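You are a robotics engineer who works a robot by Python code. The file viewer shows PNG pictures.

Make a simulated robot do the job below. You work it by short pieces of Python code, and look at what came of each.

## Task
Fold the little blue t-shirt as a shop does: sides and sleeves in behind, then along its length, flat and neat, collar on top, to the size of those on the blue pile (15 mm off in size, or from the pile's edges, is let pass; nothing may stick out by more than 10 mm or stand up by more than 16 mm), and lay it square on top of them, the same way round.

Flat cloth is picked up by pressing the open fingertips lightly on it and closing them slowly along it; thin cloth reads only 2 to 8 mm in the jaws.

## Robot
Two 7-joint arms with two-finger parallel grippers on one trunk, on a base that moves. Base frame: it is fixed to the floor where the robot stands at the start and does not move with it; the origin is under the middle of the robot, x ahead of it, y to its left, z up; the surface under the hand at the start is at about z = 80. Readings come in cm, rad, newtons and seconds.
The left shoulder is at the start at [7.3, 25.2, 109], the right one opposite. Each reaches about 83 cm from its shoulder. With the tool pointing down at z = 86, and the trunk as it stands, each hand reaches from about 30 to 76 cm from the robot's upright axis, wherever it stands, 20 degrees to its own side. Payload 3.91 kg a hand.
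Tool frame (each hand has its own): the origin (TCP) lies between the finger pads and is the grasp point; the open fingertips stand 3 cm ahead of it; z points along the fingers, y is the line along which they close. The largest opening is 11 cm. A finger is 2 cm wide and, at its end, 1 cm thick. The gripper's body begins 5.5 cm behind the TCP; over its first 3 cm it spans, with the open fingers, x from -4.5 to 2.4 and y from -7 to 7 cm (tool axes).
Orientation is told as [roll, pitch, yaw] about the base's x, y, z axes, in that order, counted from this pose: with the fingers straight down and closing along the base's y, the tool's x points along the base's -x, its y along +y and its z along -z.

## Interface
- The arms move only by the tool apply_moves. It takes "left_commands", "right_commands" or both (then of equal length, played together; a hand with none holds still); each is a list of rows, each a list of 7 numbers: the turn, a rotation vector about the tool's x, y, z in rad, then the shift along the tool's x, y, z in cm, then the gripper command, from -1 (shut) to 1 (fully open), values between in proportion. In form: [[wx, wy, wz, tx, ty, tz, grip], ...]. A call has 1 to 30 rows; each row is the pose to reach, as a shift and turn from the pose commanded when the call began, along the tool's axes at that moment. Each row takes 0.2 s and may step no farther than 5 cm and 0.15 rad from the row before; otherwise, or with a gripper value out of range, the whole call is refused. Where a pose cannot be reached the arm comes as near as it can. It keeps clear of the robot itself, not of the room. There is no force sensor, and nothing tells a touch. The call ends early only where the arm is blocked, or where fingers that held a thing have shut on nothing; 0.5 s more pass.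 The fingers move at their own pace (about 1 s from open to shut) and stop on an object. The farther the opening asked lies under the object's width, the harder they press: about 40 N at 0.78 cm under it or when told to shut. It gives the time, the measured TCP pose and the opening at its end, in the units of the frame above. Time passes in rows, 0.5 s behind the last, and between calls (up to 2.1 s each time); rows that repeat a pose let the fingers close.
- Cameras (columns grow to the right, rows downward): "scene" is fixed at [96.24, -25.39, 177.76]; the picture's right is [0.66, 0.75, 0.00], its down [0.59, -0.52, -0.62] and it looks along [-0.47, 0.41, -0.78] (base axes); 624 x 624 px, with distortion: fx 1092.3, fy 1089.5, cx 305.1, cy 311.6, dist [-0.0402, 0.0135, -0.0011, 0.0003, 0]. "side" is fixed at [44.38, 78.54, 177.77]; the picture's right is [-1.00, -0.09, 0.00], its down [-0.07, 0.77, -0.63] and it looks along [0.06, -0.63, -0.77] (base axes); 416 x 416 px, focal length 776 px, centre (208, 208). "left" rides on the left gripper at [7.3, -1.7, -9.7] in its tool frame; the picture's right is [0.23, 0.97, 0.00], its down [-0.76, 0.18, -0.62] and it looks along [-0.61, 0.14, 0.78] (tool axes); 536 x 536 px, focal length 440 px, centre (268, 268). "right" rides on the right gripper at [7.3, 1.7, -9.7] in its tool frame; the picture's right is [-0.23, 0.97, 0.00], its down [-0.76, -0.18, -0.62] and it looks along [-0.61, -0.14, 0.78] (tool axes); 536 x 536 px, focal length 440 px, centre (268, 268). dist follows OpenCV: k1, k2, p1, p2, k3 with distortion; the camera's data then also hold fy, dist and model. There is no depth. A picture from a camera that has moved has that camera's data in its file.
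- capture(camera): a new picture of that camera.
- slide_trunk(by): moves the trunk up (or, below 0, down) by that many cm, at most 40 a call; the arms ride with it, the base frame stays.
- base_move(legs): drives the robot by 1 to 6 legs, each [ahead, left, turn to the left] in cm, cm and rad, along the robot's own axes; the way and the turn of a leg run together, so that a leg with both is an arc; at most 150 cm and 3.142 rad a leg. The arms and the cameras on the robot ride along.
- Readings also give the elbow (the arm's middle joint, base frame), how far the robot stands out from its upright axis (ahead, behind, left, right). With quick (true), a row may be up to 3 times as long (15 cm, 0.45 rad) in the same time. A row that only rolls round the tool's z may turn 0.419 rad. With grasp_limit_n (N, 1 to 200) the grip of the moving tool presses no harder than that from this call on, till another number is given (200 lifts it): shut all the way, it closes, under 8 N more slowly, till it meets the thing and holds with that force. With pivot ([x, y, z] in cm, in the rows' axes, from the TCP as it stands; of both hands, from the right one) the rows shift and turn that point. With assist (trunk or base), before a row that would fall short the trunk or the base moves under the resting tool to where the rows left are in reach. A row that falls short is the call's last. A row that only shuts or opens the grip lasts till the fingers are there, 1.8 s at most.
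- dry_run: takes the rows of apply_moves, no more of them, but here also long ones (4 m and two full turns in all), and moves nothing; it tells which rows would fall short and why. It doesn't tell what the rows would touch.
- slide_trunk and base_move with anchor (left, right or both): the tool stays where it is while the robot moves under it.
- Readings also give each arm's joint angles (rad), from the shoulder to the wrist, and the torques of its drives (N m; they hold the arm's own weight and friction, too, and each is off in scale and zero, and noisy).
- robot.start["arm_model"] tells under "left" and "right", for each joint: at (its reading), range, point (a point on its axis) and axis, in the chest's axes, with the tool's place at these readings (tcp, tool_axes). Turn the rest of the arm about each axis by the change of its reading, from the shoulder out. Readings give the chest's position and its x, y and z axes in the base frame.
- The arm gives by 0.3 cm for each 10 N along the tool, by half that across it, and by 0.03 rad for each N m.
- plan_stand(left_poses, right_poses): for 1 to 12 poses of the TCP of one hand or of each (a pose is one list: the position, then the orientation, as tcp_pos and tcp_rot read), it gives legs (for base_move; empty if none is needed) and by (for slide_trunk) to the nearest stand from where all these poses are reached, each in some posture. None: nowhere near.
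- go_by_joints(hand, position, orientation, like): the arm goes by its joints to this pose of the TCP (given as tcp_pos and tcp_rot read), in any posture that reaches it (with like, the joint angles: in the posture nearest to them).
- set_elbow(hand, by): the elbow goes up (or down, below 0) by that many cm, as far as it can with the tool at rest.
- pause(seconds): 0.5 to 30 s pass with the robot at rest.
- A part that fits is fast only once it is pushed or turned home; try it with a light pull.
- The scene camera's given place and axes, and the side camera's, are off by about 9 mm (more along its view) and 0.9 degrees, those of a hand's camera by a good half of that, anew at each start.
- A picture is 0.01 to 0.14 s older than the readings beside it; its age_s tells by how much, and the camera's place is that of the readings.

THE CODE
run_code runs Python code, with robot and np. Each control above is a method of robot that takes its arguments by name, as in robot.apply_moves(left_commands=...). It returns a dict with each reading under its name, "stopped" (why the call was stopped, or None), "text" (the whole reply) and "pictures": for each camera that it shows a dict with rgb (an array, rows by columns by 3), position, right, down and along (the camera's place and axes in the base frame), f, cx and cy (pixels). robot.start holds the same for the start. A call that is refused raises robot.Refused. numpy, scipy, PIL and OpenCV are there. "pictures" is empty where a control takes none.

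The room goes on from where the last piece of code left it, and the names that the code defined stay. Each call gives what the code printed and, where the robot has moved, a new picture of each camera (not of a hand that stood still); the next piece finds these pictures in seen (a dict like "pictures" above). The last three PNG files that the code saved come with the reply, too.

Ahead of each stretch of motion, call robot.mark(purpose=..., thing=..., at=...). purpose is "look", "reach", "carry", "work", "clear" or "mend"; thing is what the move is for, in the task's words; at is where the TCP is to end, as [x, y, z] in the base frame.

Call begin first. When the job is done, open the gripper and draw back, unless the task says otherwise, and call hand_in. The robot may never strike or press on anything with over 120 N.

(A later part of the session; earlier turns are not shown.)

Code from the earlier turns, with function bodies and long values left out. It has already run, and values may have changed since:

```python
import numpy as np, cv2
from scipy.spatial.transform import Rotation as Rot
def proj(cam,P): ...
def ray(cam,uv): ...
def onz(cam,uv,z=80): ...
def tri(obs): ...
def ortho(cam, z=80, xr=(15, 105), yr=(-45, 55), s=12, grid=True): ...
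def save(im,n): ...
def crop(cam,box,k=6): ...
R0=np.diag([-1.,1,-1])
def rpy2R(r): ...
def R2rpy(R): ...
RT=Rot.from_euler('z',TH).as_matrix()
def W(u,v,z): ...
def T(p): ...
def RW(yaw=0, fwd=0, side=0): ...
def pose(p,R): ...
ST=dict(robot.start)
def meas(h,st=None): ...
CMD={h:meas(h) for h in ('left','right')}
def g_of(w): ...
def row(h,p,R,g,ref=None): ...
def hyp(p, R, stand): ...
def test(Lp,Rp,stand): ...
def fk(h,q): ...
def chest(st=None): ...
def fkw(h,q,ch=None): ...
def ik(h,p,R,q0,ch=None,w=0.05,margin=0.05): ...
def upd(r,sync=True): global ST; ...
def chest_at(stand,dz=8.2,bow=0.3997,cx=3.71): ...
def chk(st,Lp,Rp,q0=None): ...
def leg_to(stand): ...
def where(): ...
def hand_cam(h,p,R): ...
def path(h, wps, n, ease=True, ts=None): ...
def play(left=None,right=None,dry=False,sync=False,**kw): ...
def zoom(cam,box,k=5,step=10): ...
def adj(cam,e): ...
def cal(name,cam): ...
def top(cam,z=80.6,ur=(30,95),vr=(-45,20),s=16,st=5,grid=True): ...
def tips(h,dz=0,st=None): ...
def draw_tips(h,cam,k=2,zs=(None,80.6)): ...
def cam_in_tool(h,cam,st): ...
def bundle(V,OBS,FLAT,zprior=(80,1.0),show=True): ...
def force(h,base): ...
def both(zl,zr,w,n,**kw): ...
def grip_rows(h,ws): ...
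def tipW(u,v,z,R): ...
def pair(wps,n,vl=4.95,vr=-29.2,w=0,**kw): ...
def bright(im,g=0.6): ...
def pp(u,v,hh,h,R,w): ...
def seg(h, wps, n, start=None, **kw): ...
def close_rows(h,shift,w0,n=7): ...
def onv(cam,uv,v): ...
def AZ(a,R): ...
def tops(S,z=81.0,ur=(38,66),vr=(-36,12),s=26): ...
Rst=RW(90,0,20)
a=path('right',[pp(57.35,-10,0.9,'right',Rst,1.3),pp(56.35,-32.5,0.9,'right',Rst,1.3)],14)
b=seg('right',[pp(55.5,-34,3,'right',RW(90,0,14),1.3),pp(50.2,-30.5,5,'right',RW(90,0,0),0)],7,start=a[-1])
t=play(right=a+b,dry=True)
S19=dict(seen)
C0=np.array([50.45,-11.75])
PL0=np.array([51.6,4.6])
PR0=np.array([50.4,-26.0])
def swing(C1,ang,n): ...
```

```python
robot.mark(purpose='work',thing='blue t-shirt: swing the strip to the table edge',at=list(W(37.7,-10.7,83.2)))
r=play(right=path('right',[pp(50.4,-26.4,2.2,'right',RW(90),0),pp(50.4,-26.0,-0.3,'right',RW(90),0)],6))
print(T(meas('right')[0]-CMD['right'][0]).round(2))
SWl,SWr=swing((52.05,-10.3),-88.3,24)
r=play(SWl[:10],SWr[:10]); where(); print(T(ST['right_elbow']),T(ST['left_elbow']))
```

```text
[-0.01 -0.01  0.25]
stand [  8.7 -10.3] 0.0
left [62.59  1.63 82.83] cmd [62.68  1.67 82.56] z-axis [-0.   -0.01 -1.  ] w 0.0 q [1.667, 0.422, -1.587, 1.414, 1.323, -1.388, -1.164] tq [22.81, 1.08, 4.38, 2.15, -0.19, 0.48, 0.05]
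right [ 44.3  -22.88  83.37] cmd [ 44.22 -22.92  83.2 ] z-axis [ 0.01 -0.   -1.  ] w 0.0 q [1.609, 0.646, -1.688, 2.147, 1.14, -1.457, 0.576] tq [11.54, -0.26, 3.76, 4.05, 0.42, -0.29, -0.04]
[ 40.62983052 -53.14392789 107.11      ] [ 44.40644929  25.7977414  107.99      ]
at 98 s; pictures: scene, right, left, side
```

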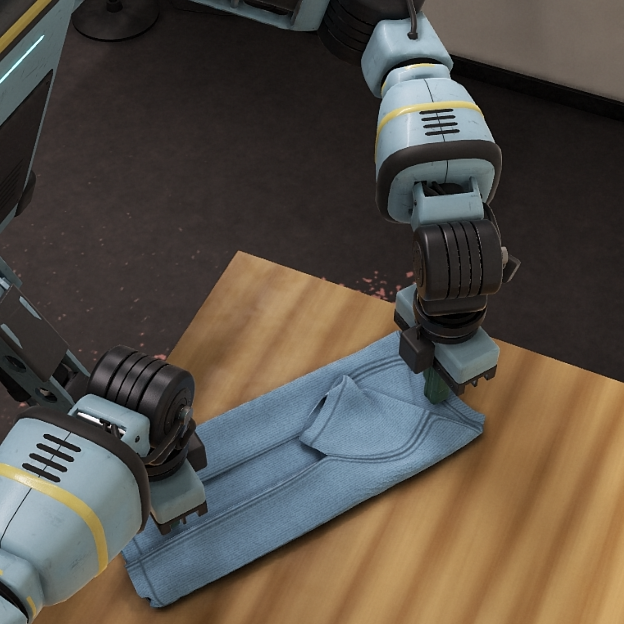

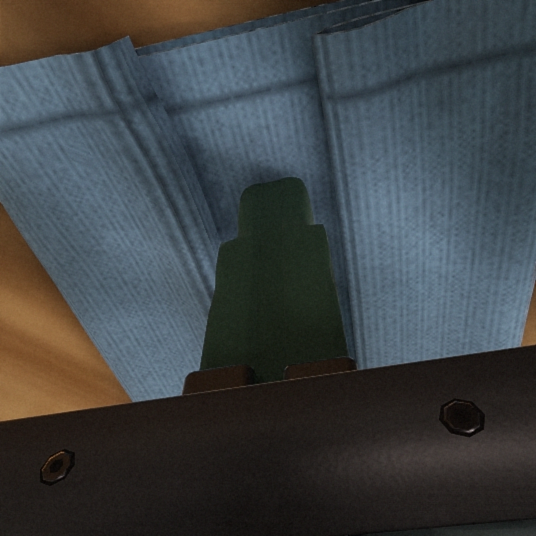

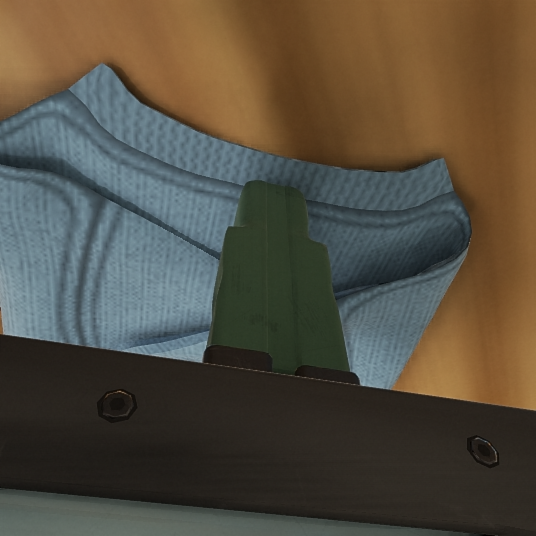

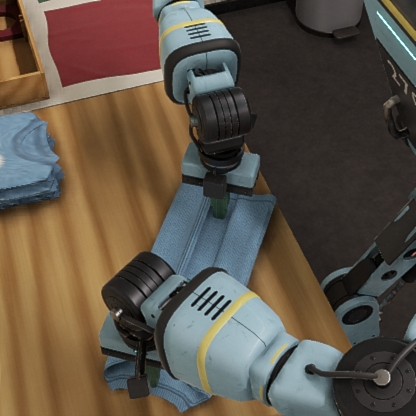

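```python
r=play(SWl[10:],SWr[10:]); where(); print(T(ST['right_elbow']),T(ST['left_elbow']))
```

```text
stand [  8.7 -10.3] 0.0
left [ 68.5  -11.02  82.82] cmd [ 68.49 -10.97  82.56] z-axis [ 0.  0. -1.] w 0.0 q [1.703, -0.086, -1.595, 0.723, 1.388, -1.368, -2.283] tq [24.97, -1.14, 2.96, 2.47, 0.1, 0.18, 0.08]
right [ 37.8  -10.64  83.35] cmd [ 37.75 -10.67  83.2 ] z-axis [ 0.  0. -1.] w 0.0 q [1.415, 0.258, -1.58, 2.093, 1.023, -1.703, 1.768] tq [11.37, -2.84, 3.24, 5.19, 0.4, -0.17, -0.09]
[ 42.24550232 -41.11045771  99.9       ] [ 46.0362662    9.14222589 108.5       ]
at 101 s; pictures: scene, right, left, side
```

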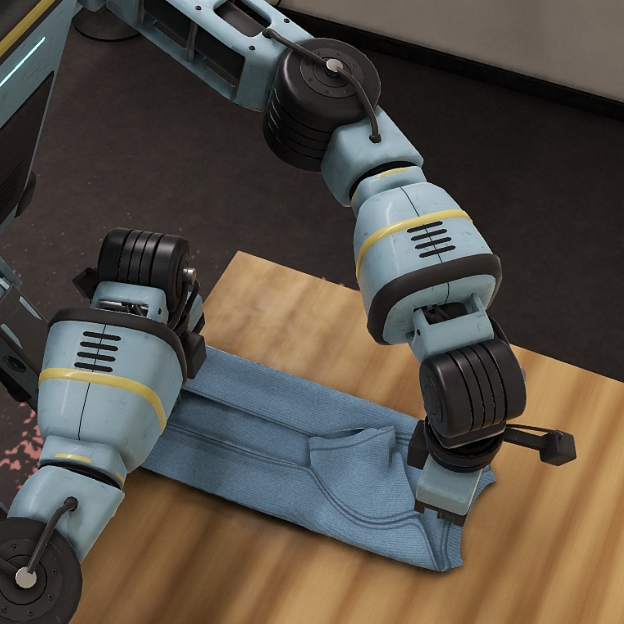

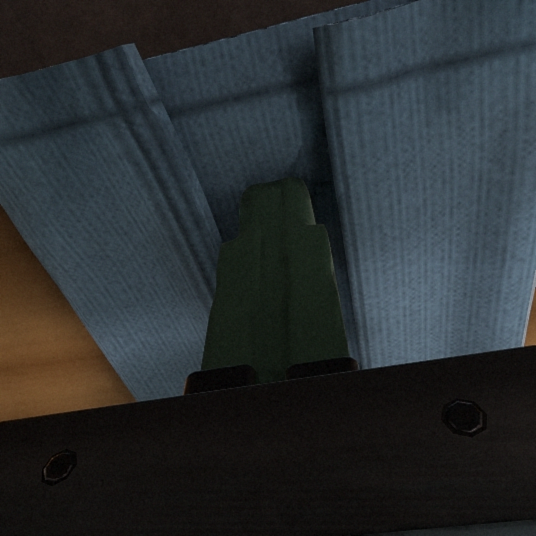

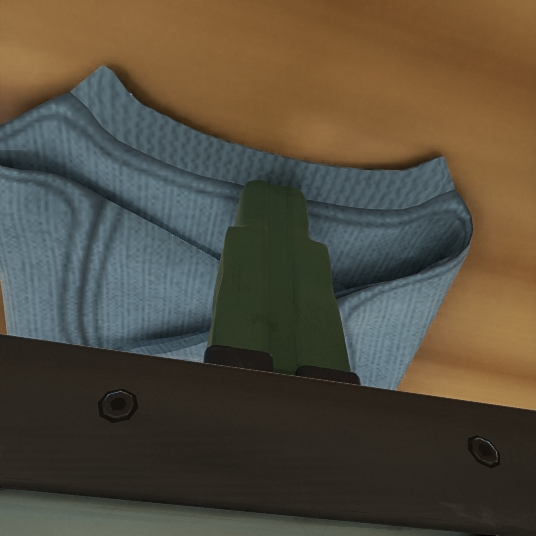

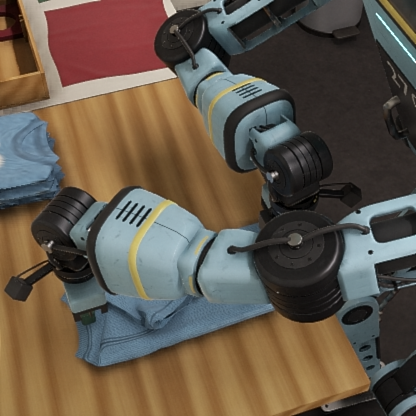

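```python
S20=dict(seen)
l=path('left',[pp(68.5,-10.8,3,'left',RW(-178),0),pp(68.5,-5,8,'left',RW(-135,0,-3),3),pp(68.5,-1,9,'left',RW(-90,0,-7),4.6)],17)
rr=path('right',[pp(38.2,-10.8,3.5,'right',RW(2),0),pp(50,-17,9,'right',RW(45,0,3),3),pp(68.5,-20,9,'right',RW(90,0,7),4.6)],17)
t=play(l,rr,dry=True)
if 'every row' in t:
    robot.mark(purpose='reach',thing='blue t-shirt, shoulders',at=list(W(68.5,-17,83.4)))
    r=play(l,rr); where()
```

```text
every row is in reach
stand [  8.7 -10.3] 0.0
left [68.49 -0.56 91.89] cmd [68.5  -0.63 91.84] z-axis [ 0.   -0.12 -0.99] w 4.51 q [1.782, 0.337, -1.452, 1.208, 1.461, -1.463, -0.716] tq [28.23, 0.44, 5.36, 2.55, 0.15, 0.09, -0.02]
right [ 68.51 -20.39  92.53] cmd [ 68.5  -20.37  92.48] z-axis [-0.    0.12 -0.99] w 4.58 q [1.754, 0.337, -1.381, 1.208, 1.421, -1.518, -0.724] tq [20.12, -0.42, 5.38, 3.91, 0.14, -0.25, -0.05]
at 105 s; pictures: scene, right, left, side
```

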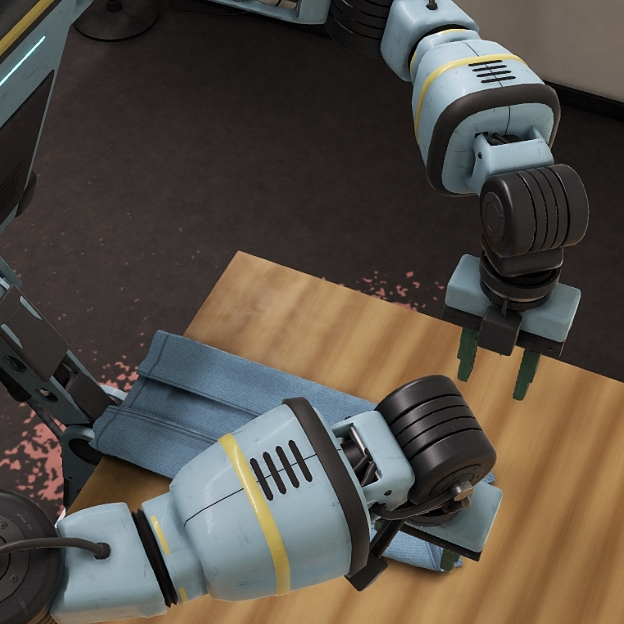

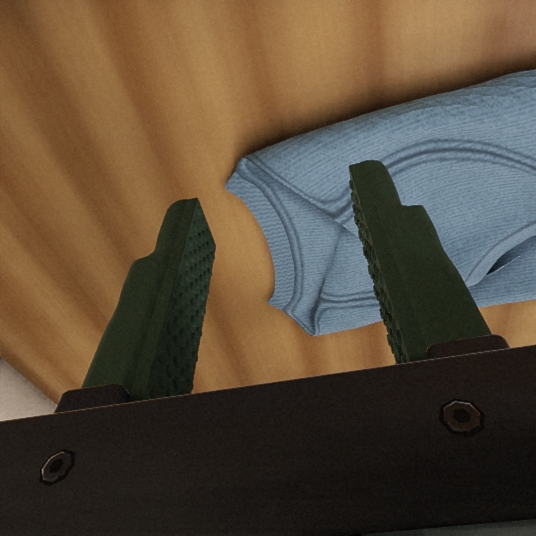

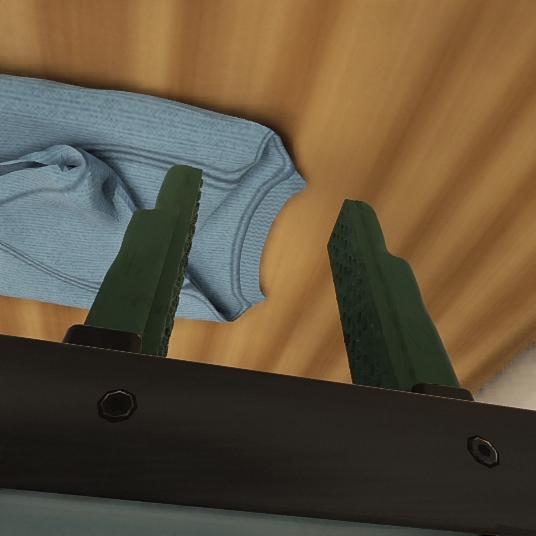

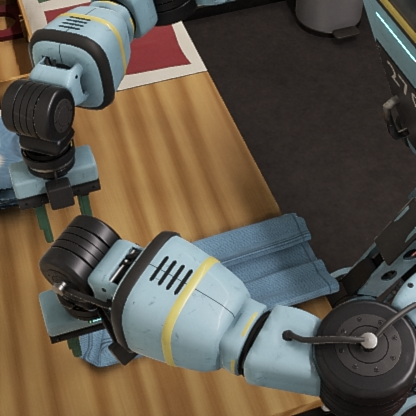

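```python
S21=dict(seen)
save(np.hstack([top(cal('scene',S21['scene']),80.8,(28,76),(-23,2),24,1),top(cal('side',S21['side']),80.8,(28,76),(-23,2),24,1)]),'o1.png')
save(np.hstack([top(cal('left',S21['left']),80.4,(52,76),(-21,0),32,1),top(cal('right',S21['right']),81.0,(52,76),(-21,0),32,1)]),'o2.png')
cs,cd,cl,cr=[cal(k,S21[k]) for k in('scene','side','left','right')]
for nm,o in [('hemL',[(cs,(157.5,330)),(cd,(338,291))]),('hemR',[(cs,(93,448)),(cd,(295,213))]),('flap1',[(cs,(137,372)),(cd,(321,258))]),('flap2',[(cs,(108,407)),(cd,(311,237))]),
   ('collarL',[(cl,(307,186)),(cr,(269,302))]),('collarR',[(cl,(267,300)),(cr,(226,186))]),('shL',[(cl,(271,130)),(cr,(315,335))]),('shR',[(cl,(231,321)),(cr,(243,158))])]:
    P,e=tri(o); print(nm,T(P).round(2),np.round(e,2))
```

```text
hemL [32.21 -3.12 81.26] [0.23 0.23]
hemR [ 32.95 -19.02  81.24] [0.32 0.32]
flap1 [32.71 -9.15 81.68] [0.17 0.17]
flap2 [ 32.01 -13.96  80.95] [0.01 0.01]
collarL [71.81 -5.39 80.51] [0.26 0.26]
collarR [ 71.85 -15.43  80.47] [0.27 0.27]
shL [69.08 -2.05 81.52] [0.33 0.33]
shR [ 69.98 -17.38  81.34] [0.6 0.6]
at 105 s; pictures: o1.png, o2.png
```

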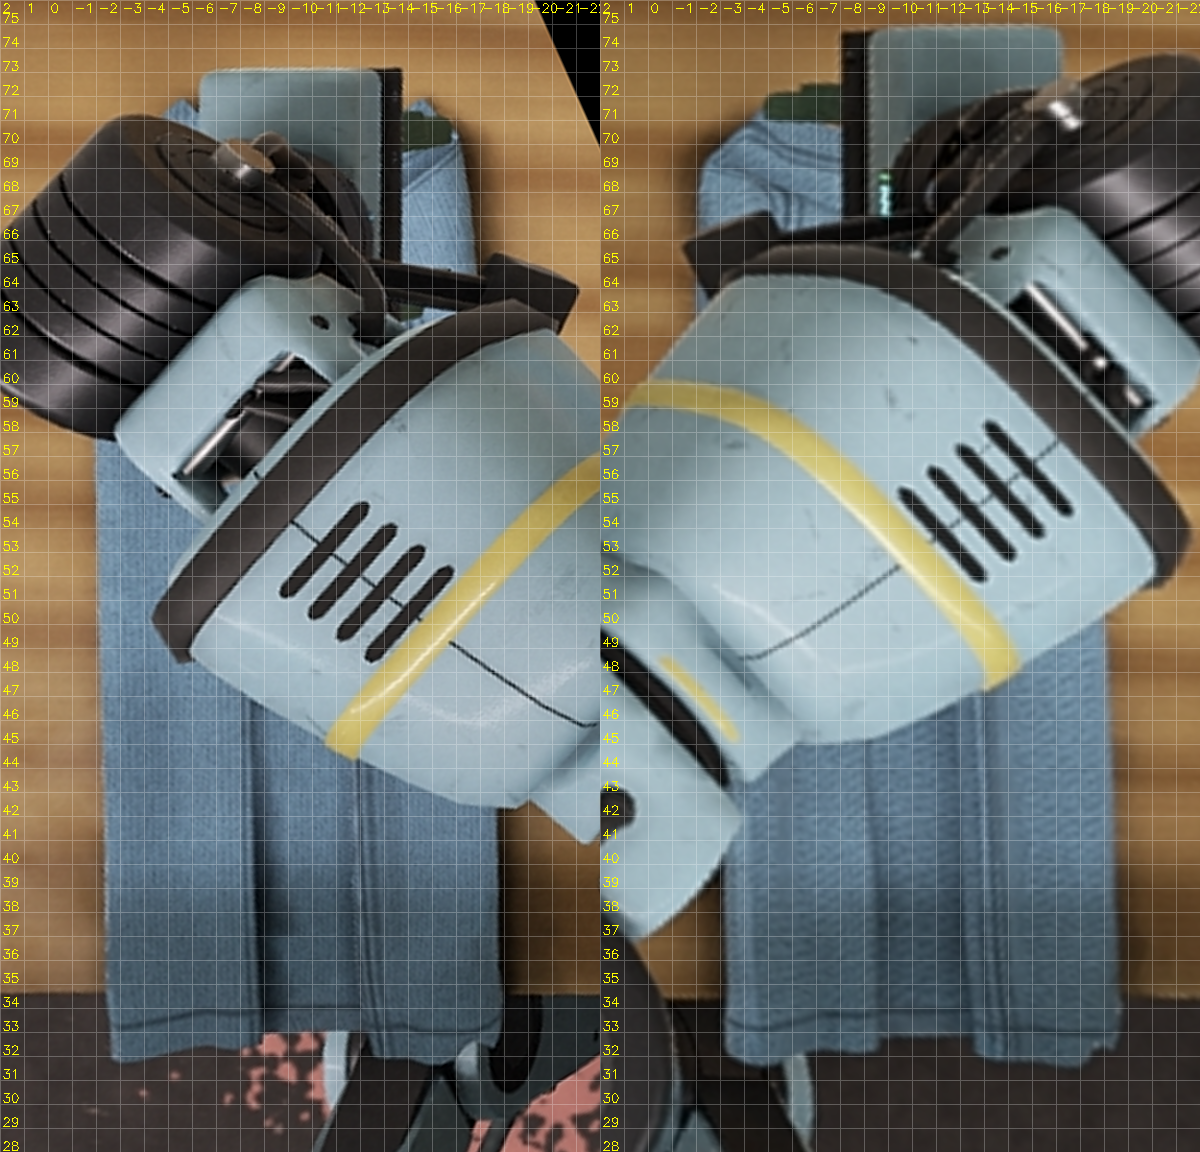

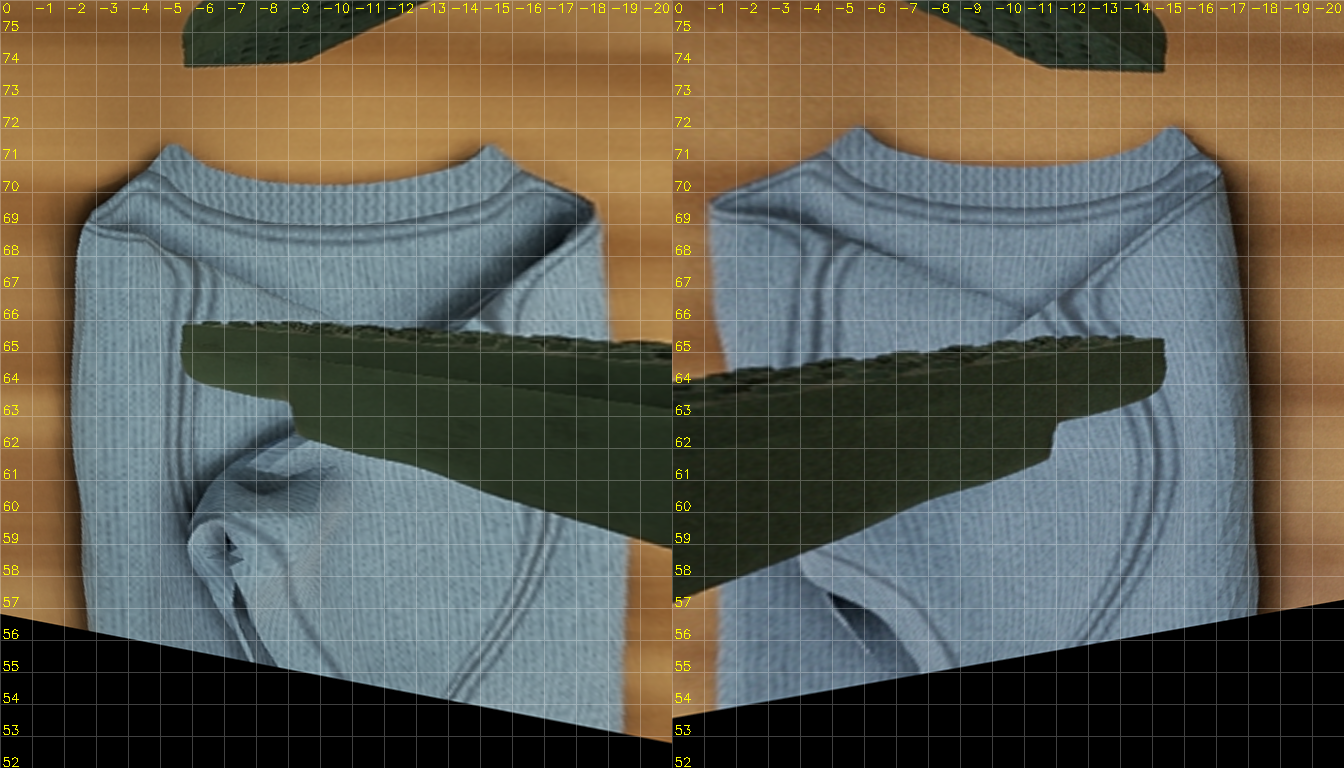

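```python
save(np.hstack([bright(zoom(S21['left'],(0,110,160,270),5),.8),bright(zoom(S21['right'],(420,190,536,350),5),.8)]),'z1.png')
cs20,cd20=cal('scene',S20['scene']),cal('side',S20['side'])
save(np.hstack([zoom(S20['scene'],(290,400,420,500),6),np.zeros((600,10,3),np.uint8),zoom(S20['side'],(120,260,220,360),6)]),'z2.png')
for z in (81.5,82,82.5,83,83.5):
    P=onz(cl,(69,146),z); print(z,T(P).round(1),proj(cs20,P).round(0),proj(cr,P).round(0))
```

```text
81.5 [59.4 -5.1 81.5] [382. 430.] [459. 283.]
82 [59.6 -4.8 82. ] [385. 425.] [458. 293.]
82.5 [59.8 -4.4 82.5] [389. 421.] [457. 302.]
83 [60.  -4.1 83. ] [392. 416.] [456. 312.]
83.5 [60.2 -3.7 83.5] [395. 411.] [455. 322.]
at 105 s; pictures: z1.png, z2.png
```

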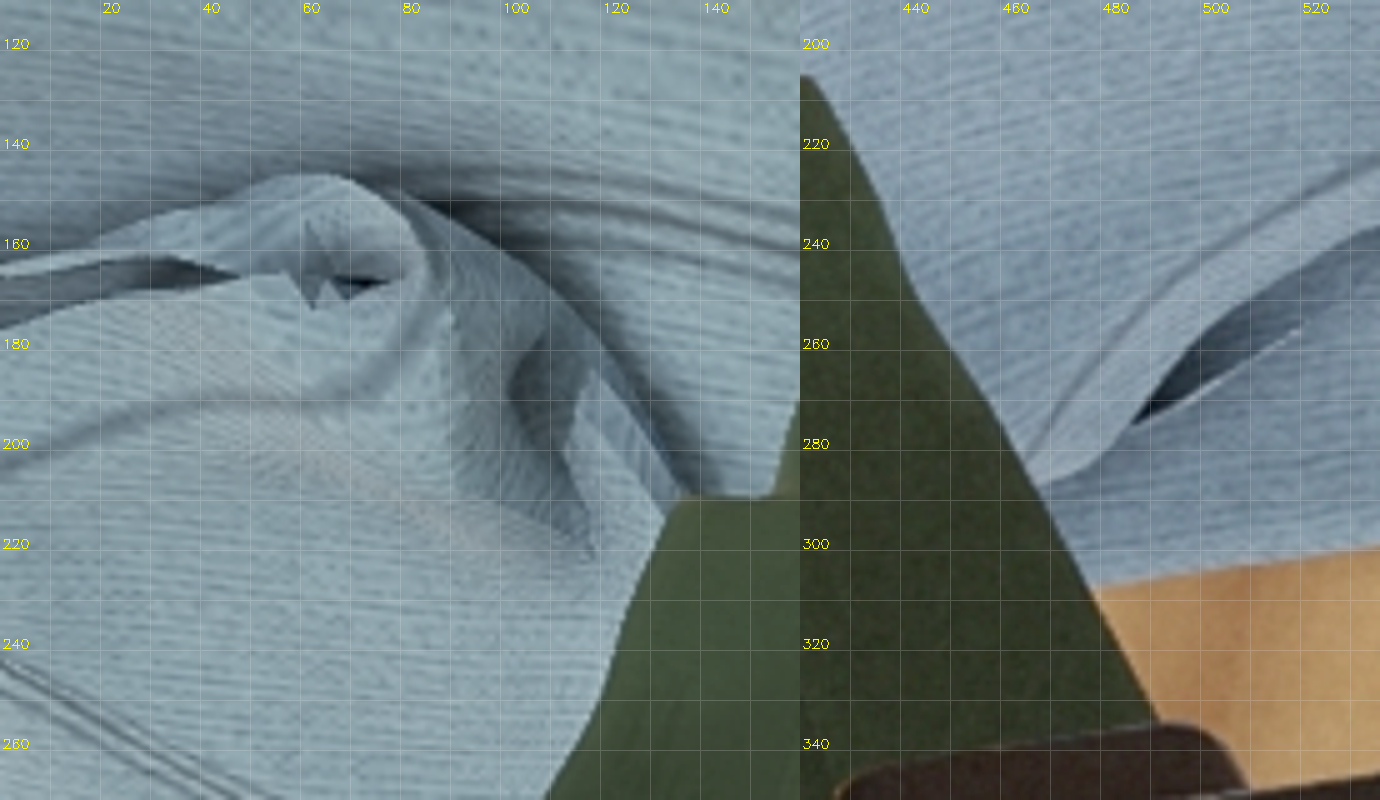

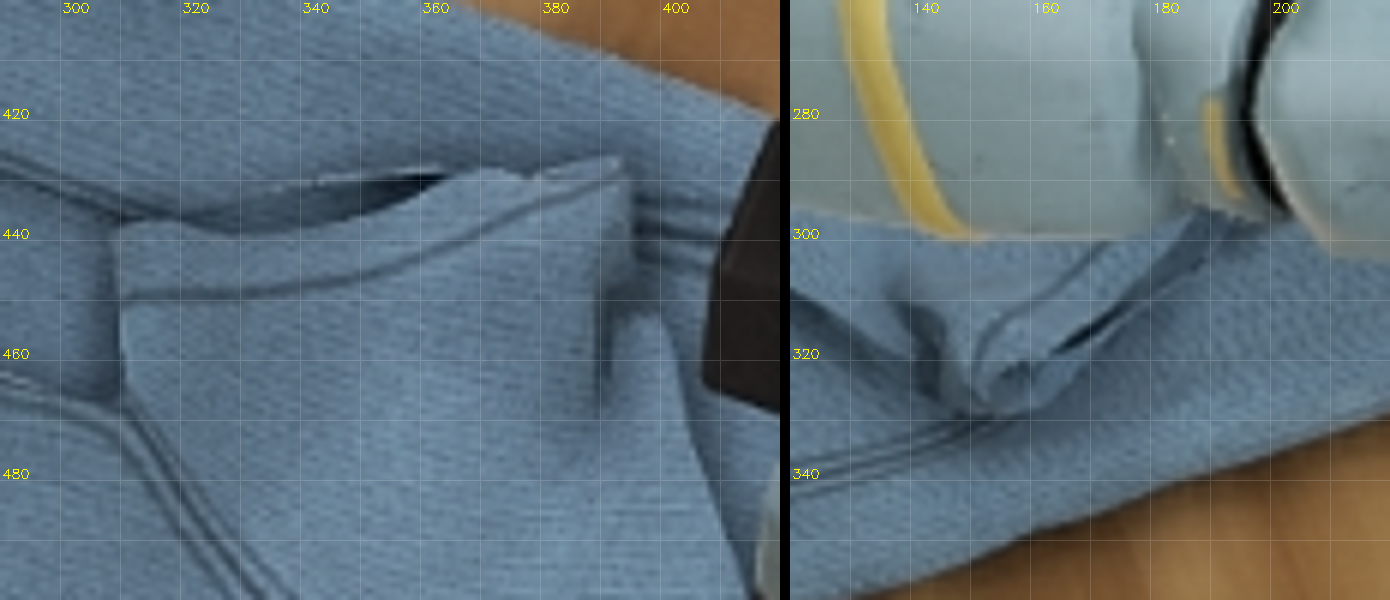

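```python
Rl=RW(-90,0,-7)
a=path('left',[pp(61,-5,4.5,'left',RW(-90,0,-3),2),pp(59.0,-6.0,2.4,'left',RW(-90),1.3),pp(59.5,-5.9,0.7,'left',RW(-90),1.3)],9)
b=seg('left',[pp(60.6,-5.6,0.7,'left',RW(-90),1.3)],3,start=a[-1])
c=seg('left',[pp(61.2,-5.2,3.5,'left',RW(-90,0,-2),2),pp(67,-3,5,'left',Rl,4.6)],6,start=b[-1])
t=play(left=a+b+c,dry=True)
if 'every row' in t:
    robot.mark(purpose='work',thing='blue t-shirt: pat the cuff flat',at=list(a[-1][0]))
    r=play(left=a+b+c); where()
```

```text
every row is in reach
stand [  8.7 -10.3] 0.0
left [66.97 -2.63 87.89] cmd [67.   -2.63 87.84] z-axis [-0.   -0.13 -0.99] w 4.58 q [1.717, 0.307, -1.482, 1.22, 1.421, -1.401, -0.67] tq [27.37, 0.63, 5.46, 3.53, 0.06, 0.22, 0.04]
right [ 68.49 -20.41  92.49] cmd [ 68.5  -20.37  92.48] z-axis [-0.    0.12 -0.99] w 4.58 q [1.752, 0.339, -1.382, 1.21, 1.419, -1.515, -0.721] tq [20.39, -0.39, 5.04, 3.36, 0.33, -0.4, -0.1]
at 108 s; pictures: scene, left, side
```

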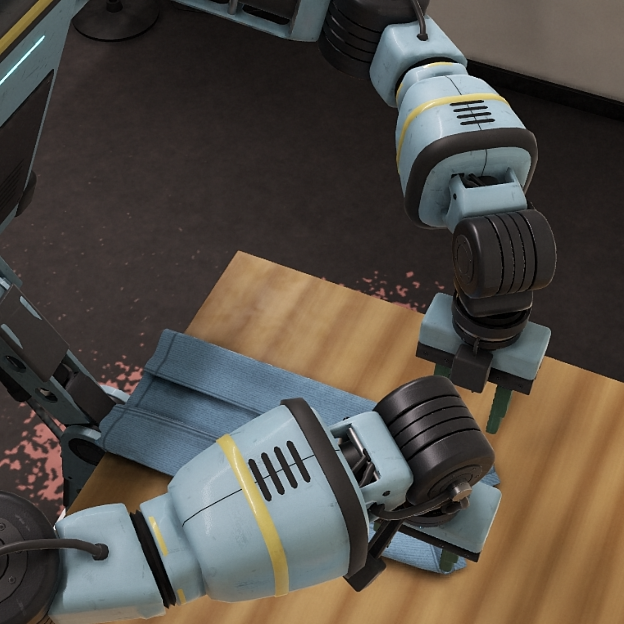

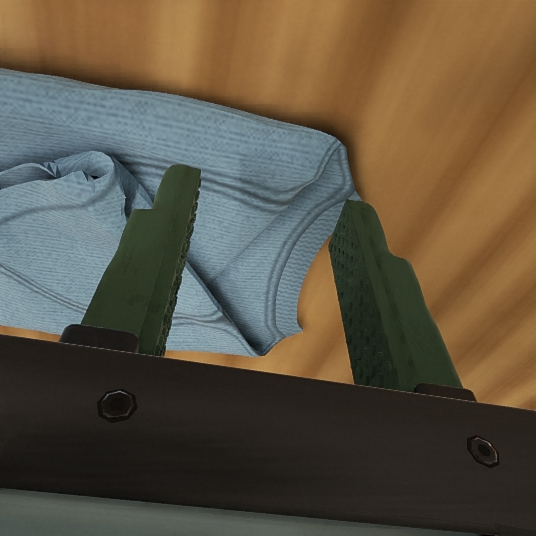

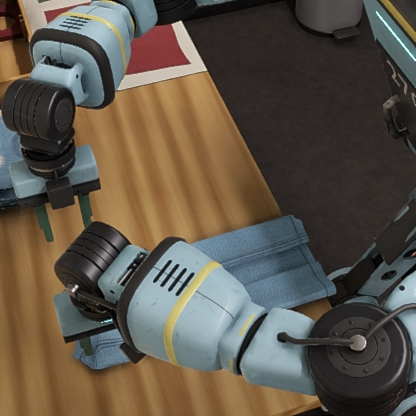

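```python
S22=dict(seen); S22['right']=robot.capture(camera='right')['pictures']['right']
save(np.hstack([top(cal('scene',S22['scene']),80.8,(28,48),(-23,2),26,1),top(cal('side',S22['side']),80.8,(28,48),(-23,2),26,1)]),'o1.png')
save(np.hstack([top(cal('left',S22['left']),80.4,(52,76),(-21,0),32,1),top(cal('right',S22['right']),81.0,(52,76),(-21,0),32,1)]),'o2.png')
save(bright(zoom(S22['left'],(0,110,160,270),5),.8),'z1.png')
```

```text
at 108 s; pictures: o1.png, o2.png, z1.png
```

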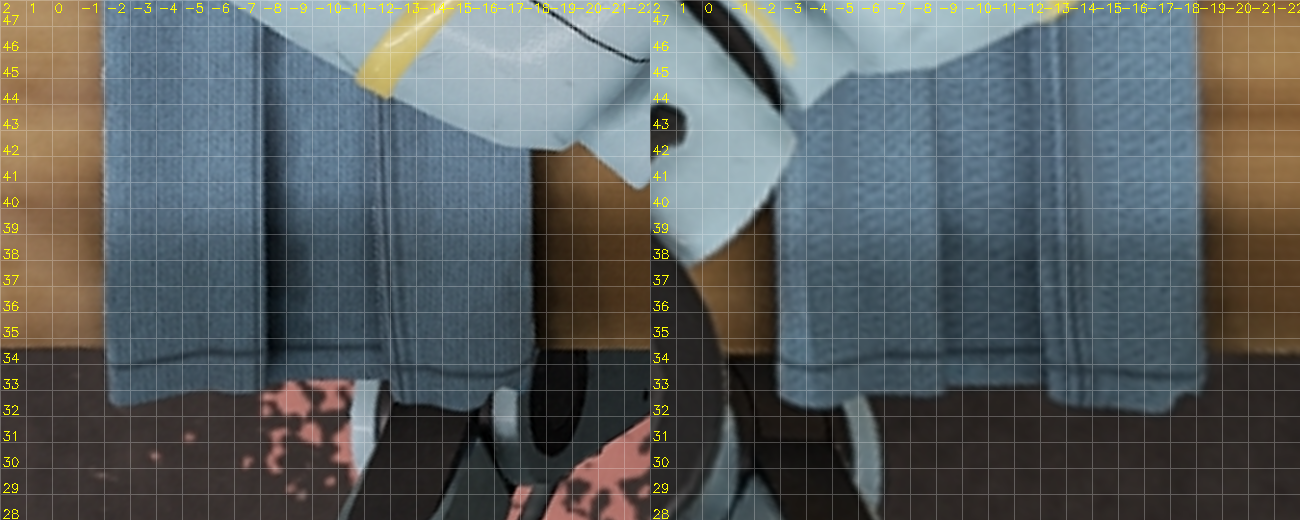

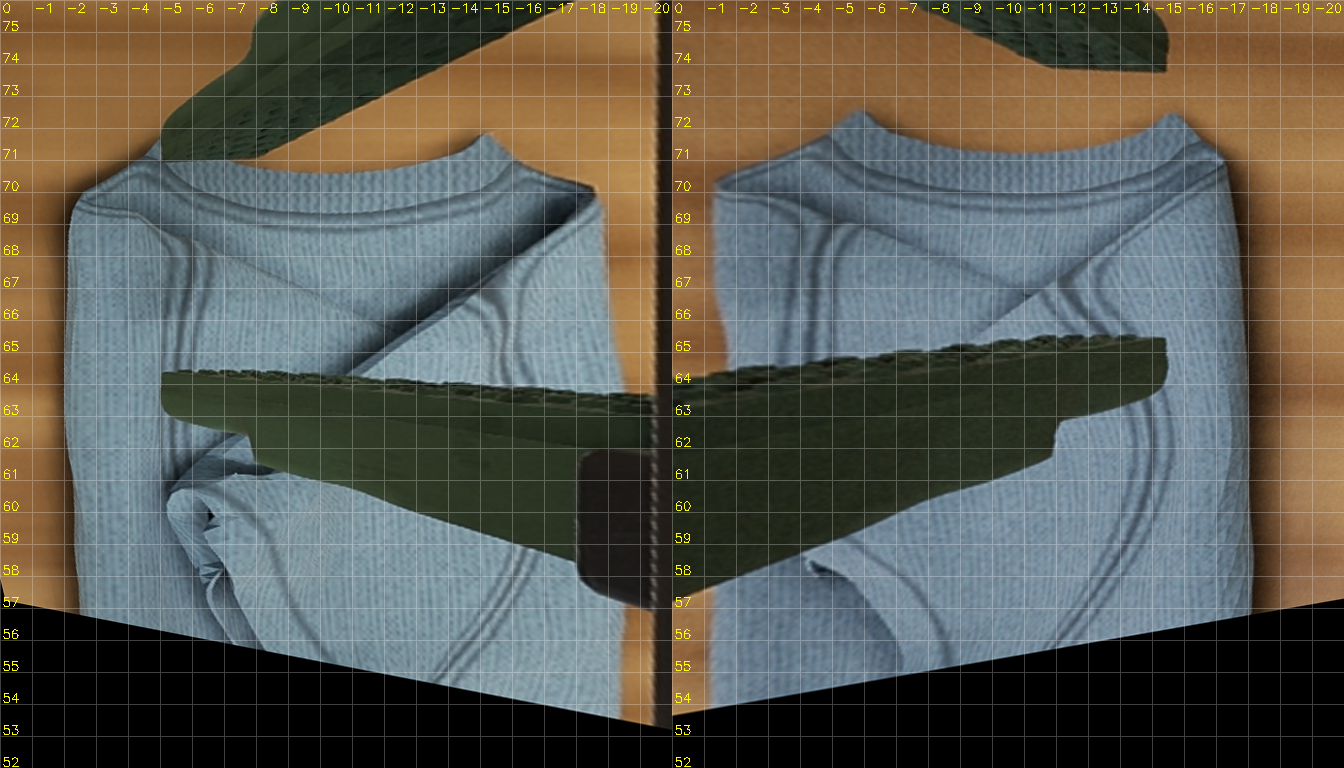

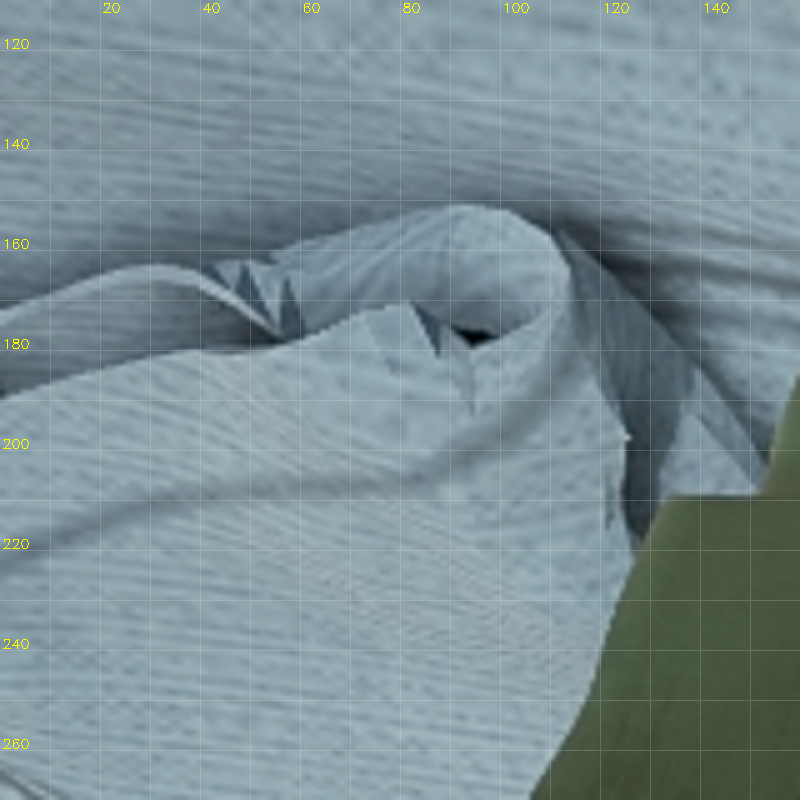

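```python
def RW2(yaw,fwd=0,side=0):
    return RT@Rot.from_euler('y',-fwd,degrees=True).as_matrix()@Rot.from_euler('x',side,degrees=True).as_matrix()@Rot.from_euler('z',yaw,degrees=True).as_matrix()@R0
def two(wps,vl,vr,lean):
    return [pp(u,vl,hh,'left',RW2(-90,t,-lean),w) for u,hh,t,w in wps],[pp(u,vr,hh,'right',RW2(90,t,lean),w) for u,hh,t,w in wps]
for lean in(0,4,7):
    a,b=two([(68.7,2,-3,4.4),(68.7,0,-3,4.4),(64,4.5,5,0),(58,11.5,30,0)],-4.0,-15.9,lean)
    print(lean,test([x[:2] for x in a],[x[:2] for x in b],(8.7,-10.3,0)))
    a,b=two([(58,11.5,30,0),(50,14,42,0),(42,11.5,52,0),(36.9,2.3,62,0),(30,0,78,0),(34,0.5,78,0),(36,23,50,0)],-4.0,-15.9,lean)
    for ur in(-10,-14): print(lean,ur,test([x[:2] for x in a],[x[:2] for x in b],(ur,-10.3,0)))
```

```text
0 every row is in reach
0 -10 every row is in reach
0 -14 every row is in reach
4 every row is in reach
4 -10 every row is in reach
4 -14 every row is in reach
7 every row is in reach
7 -10 every row is in reach
7 -14 every row is in reach
at 108 s; pictures: scene, side
```

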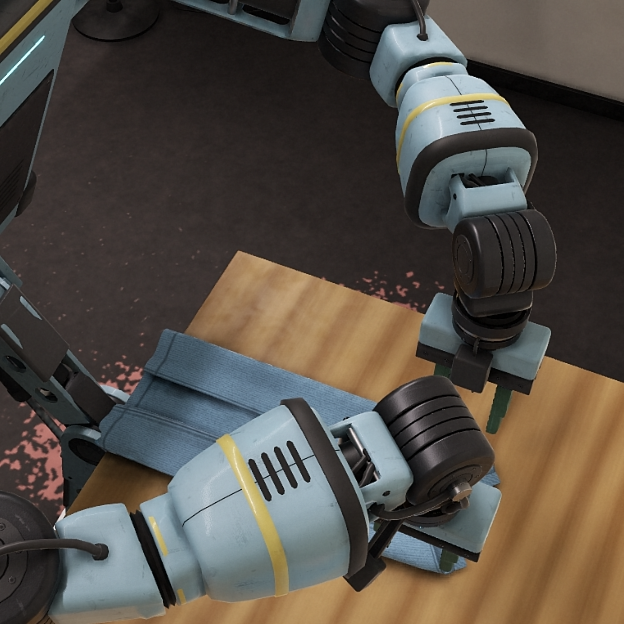

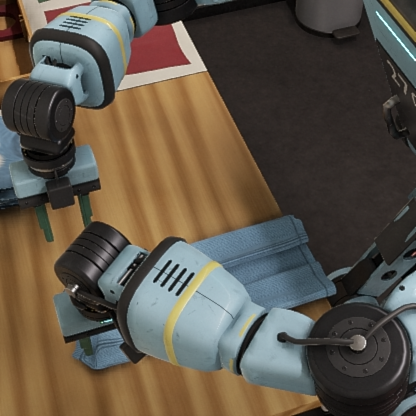

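```python
LEAN=5
RLp,RRp=RW2(-90,-3,-LEAN),RW2(90,-3,LEAN)
l=path('left',[pp(68.7,-4.0,2.2,'left',RLp,4.5)],7)
rr=path('right',[pp(68.7,-17,4.5,'right',RRp,4.5),pp(68.7,-15.9,2.2,'right',RRp,4.5)],7)
robot.mark(purpose='reach',thing='blue t-shirt, shoulders',at=list(W(68.8,-16.1,83.6)))
r=play(l,rr); where(); B=dict(ST)
a=draw_tips('left',robot.capture(camera='left')['pictures']['left'],zs=(None,80.4)); b=draw_tips('right',robot.capture(camera='right')['pictures']['right'],zs=(None,81.0))
save(np.hstack([a[100:800,150:900],b[100:800,150:900]]),'z1.png')
```

```text
stand [  8.7 -10.3] 0.0
left [68.85 -3.71 85.06] cmd [68.86 -3.74 85.04] z-axis [-0.05 -0.08 -1.  ] w 4.58 q [1.698, 0.168, -1.492, 0.956, 1.429, -1.417, -0.789] tq [27.7, 0.21, 4.7, 3.16, 0.11, 0.07, 0.01]
right [ 68.83 -16.21  85.69] cmd [ 68.86 -16.16  85.68] z-axis [-0.05  0.09 -0.99] w 4.58 q [1.688, 0.154, -1.445, 0.951, 1.4, -1.447, -0.784] tq [21.15, -1.14, 3.89, 4.09, 0.12, -0.38, -0.08]
at 110 s; pictures: scene, right, left, side, z1.png
```

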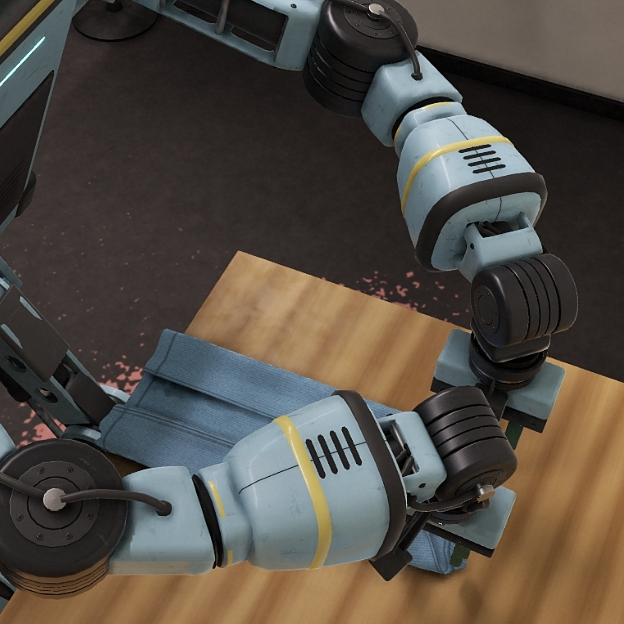

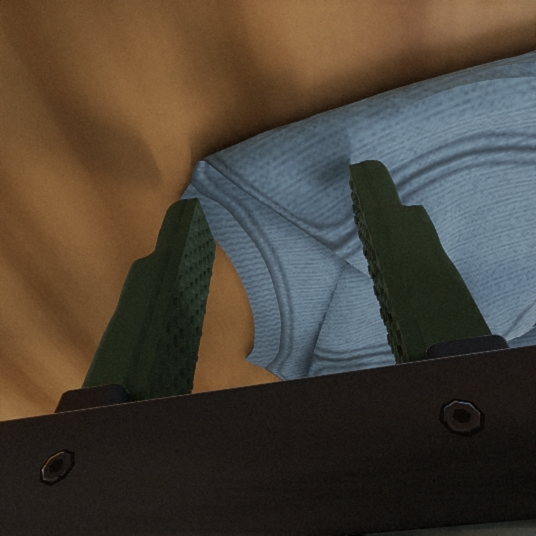

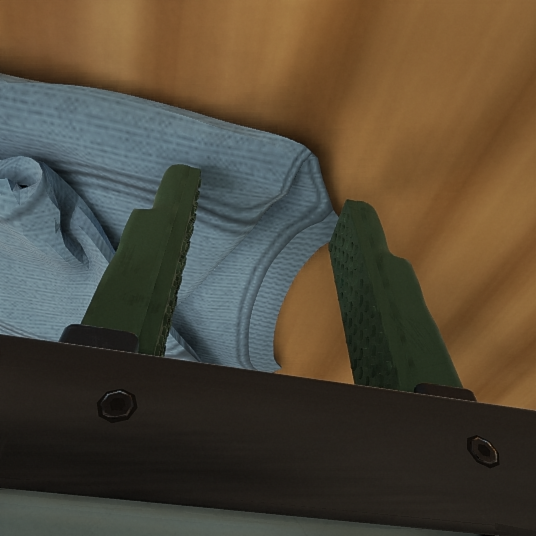

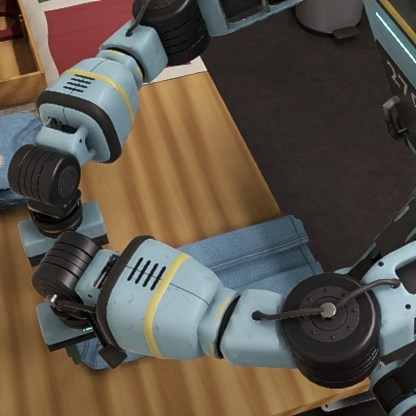

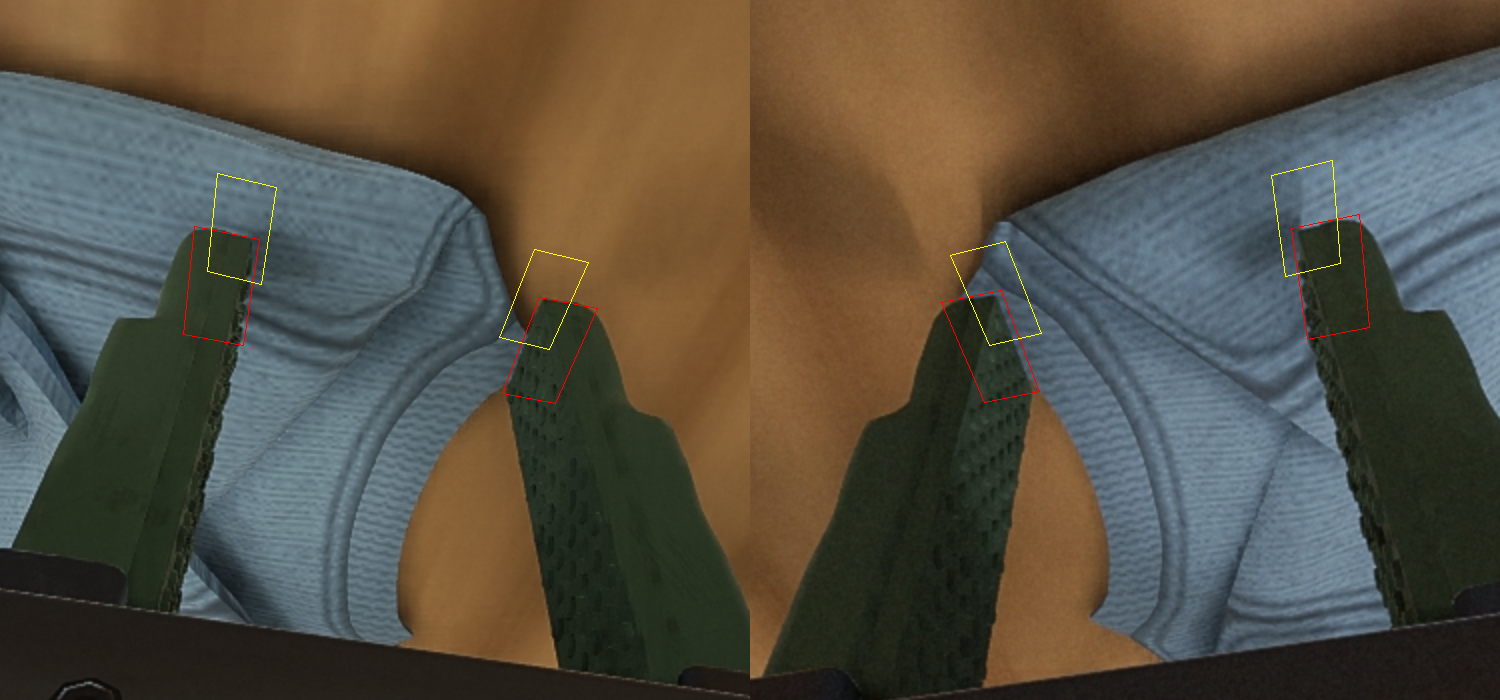

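```python
l=path('left',[pp(68.25,-4.5,1.5,'left',RLp,4.5),pp(68.2,-4.5,-0.02,'left',RLp,4.5)],5)
rr=path('right',[pp(68.7,-15.9,1.5,'right',RRp,4.5),pp(68.7,-15.9,-0.05,'right',RRp,4.5)],5)
r=play(l,rr)
fs=[force(h,B) for h in('left','right')]; print(fs,[T(meas(h)[0]-CMD[h][0]).round(2) for h in('left','right')])
def close2(h,shift,w0,n):
    p,R=CMD[h]; out=[]
    for i in range(1,n+1):
        out.append((p+np.asarray(shift)*min(1,(i+0.7)/n),R,g_of(w0*(1-i/n))))
    return out+[out[-1]]
if all(2.5<f[1]<15 for f in fs):
    r=play(close2('left',W(-2.9,0,0),4.5,10),close2('right',W(-2.9,0,0),4.5,10)); where()
```

```text
[(array([0.5, 0.3, 4. ]), np.float64(4.1)), (array([ 0.6, -0.3,  4. ]), np.float64(4.1))] [array([-0.03, -0.05,  0.18]), array([-0.03,  0.01,  0.13])]
stand [  8.7 -10.3] 0.0
left [65.52 -4.32 83.1 ] cmd [65.46 -4.24 82.82] z-axis [-0.05 -0.09 -0.99] w 0.66 q [1.663, 0.232, -1.534, 1.138, 1.407, -1.372, -0.663] tq [23.39, 0.16, 3.99, 2.59, 0.21, -0.35, 0.02]
right [ 66.06 -16.17  83.71] cmd [ 65.96 -16.16  83.43] z-axis [-0.04  0.09 -1.  ] w 0.77 q [1.635, 0.218, -1.456, 1.114, 1.353, -1.422, -0.688] tq [16.36, -0.68, 2.91, 3.35, 0.15, -0.83, -0.07]
at 119 s; pictures: scene, right, left, side
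```

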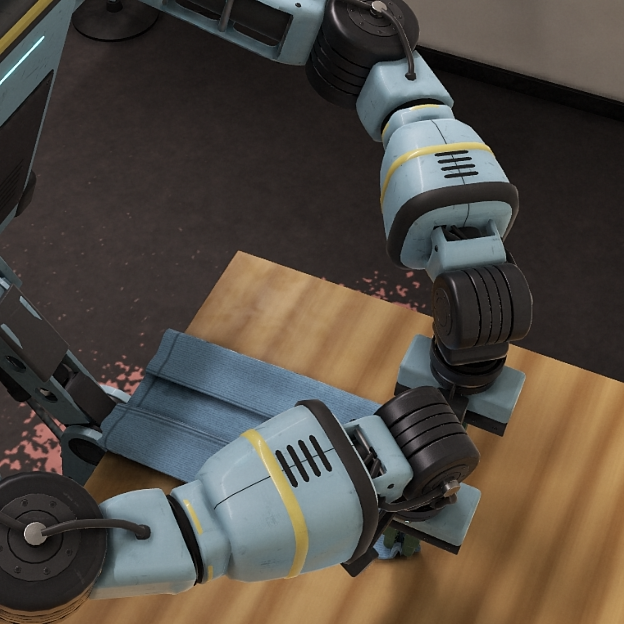

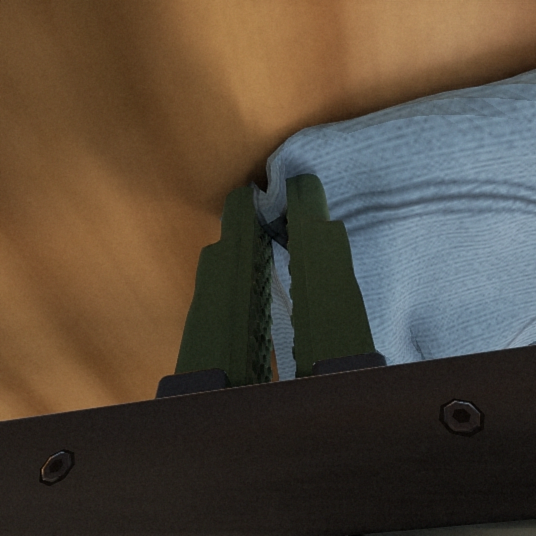

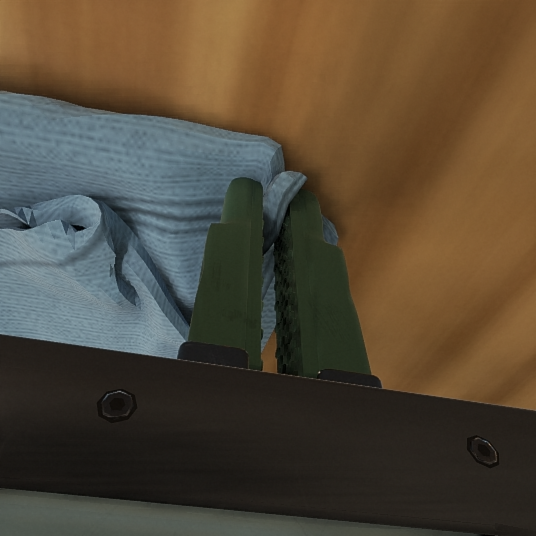

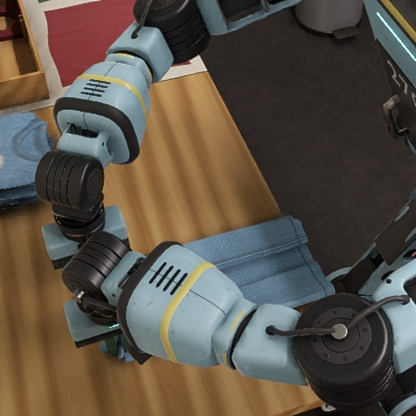

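```python
robot.mark(purpose='work',thing='blue t-shirt: fold along its length',at=list(W(34.3,-16,84.2)))
l=path('left',[pp(64.1,-4.5,0.35,'left',RLp,0)],4); rr=path('right',[pp(64.6,-15.9,0.35,'right',RRp,0)],4)
r=play(l,rr); where()
Sx={k:robot.capture(camera=k)['pictures'][k] for k in('scene','side')}
save(np.hstack([top(cal('scene',Sx['scene']),80.8,(28,62),(-23,2),26,1),top(cal('side',Sx['side']),80.8,(28,62),(-23,2),26,1)]),'o1.png')
```

```text
stand [  8.7 -10.3] 0.0
left [64.25 -4.3  83.27] cmd [64.26 -4.24 83.19] z-axis [-0.05 -0.09 -0.99] w 0.66 q [1.66, 0.264, -1.536, 1.215, 1.396, -1.379, -0.616] tq [25.4, 1.37, 4.6, 3.13, 0.13, -0.36, 0.06]
right [ 64.79 -16.19  83.89] cmd [ 64.76 -16.16  83.83] z-axis [-0.05  0.09 -1.  ] w 0.73 q [1.641, 0.25, -1.478, 1.192, 1.363, -1.421, -0.634] tq [18.14, -0.73, 4.51, 3.4, 0.19, -0.62, -0.07]
at 121 s; pictures: scene, right, left, side, o1.png
```

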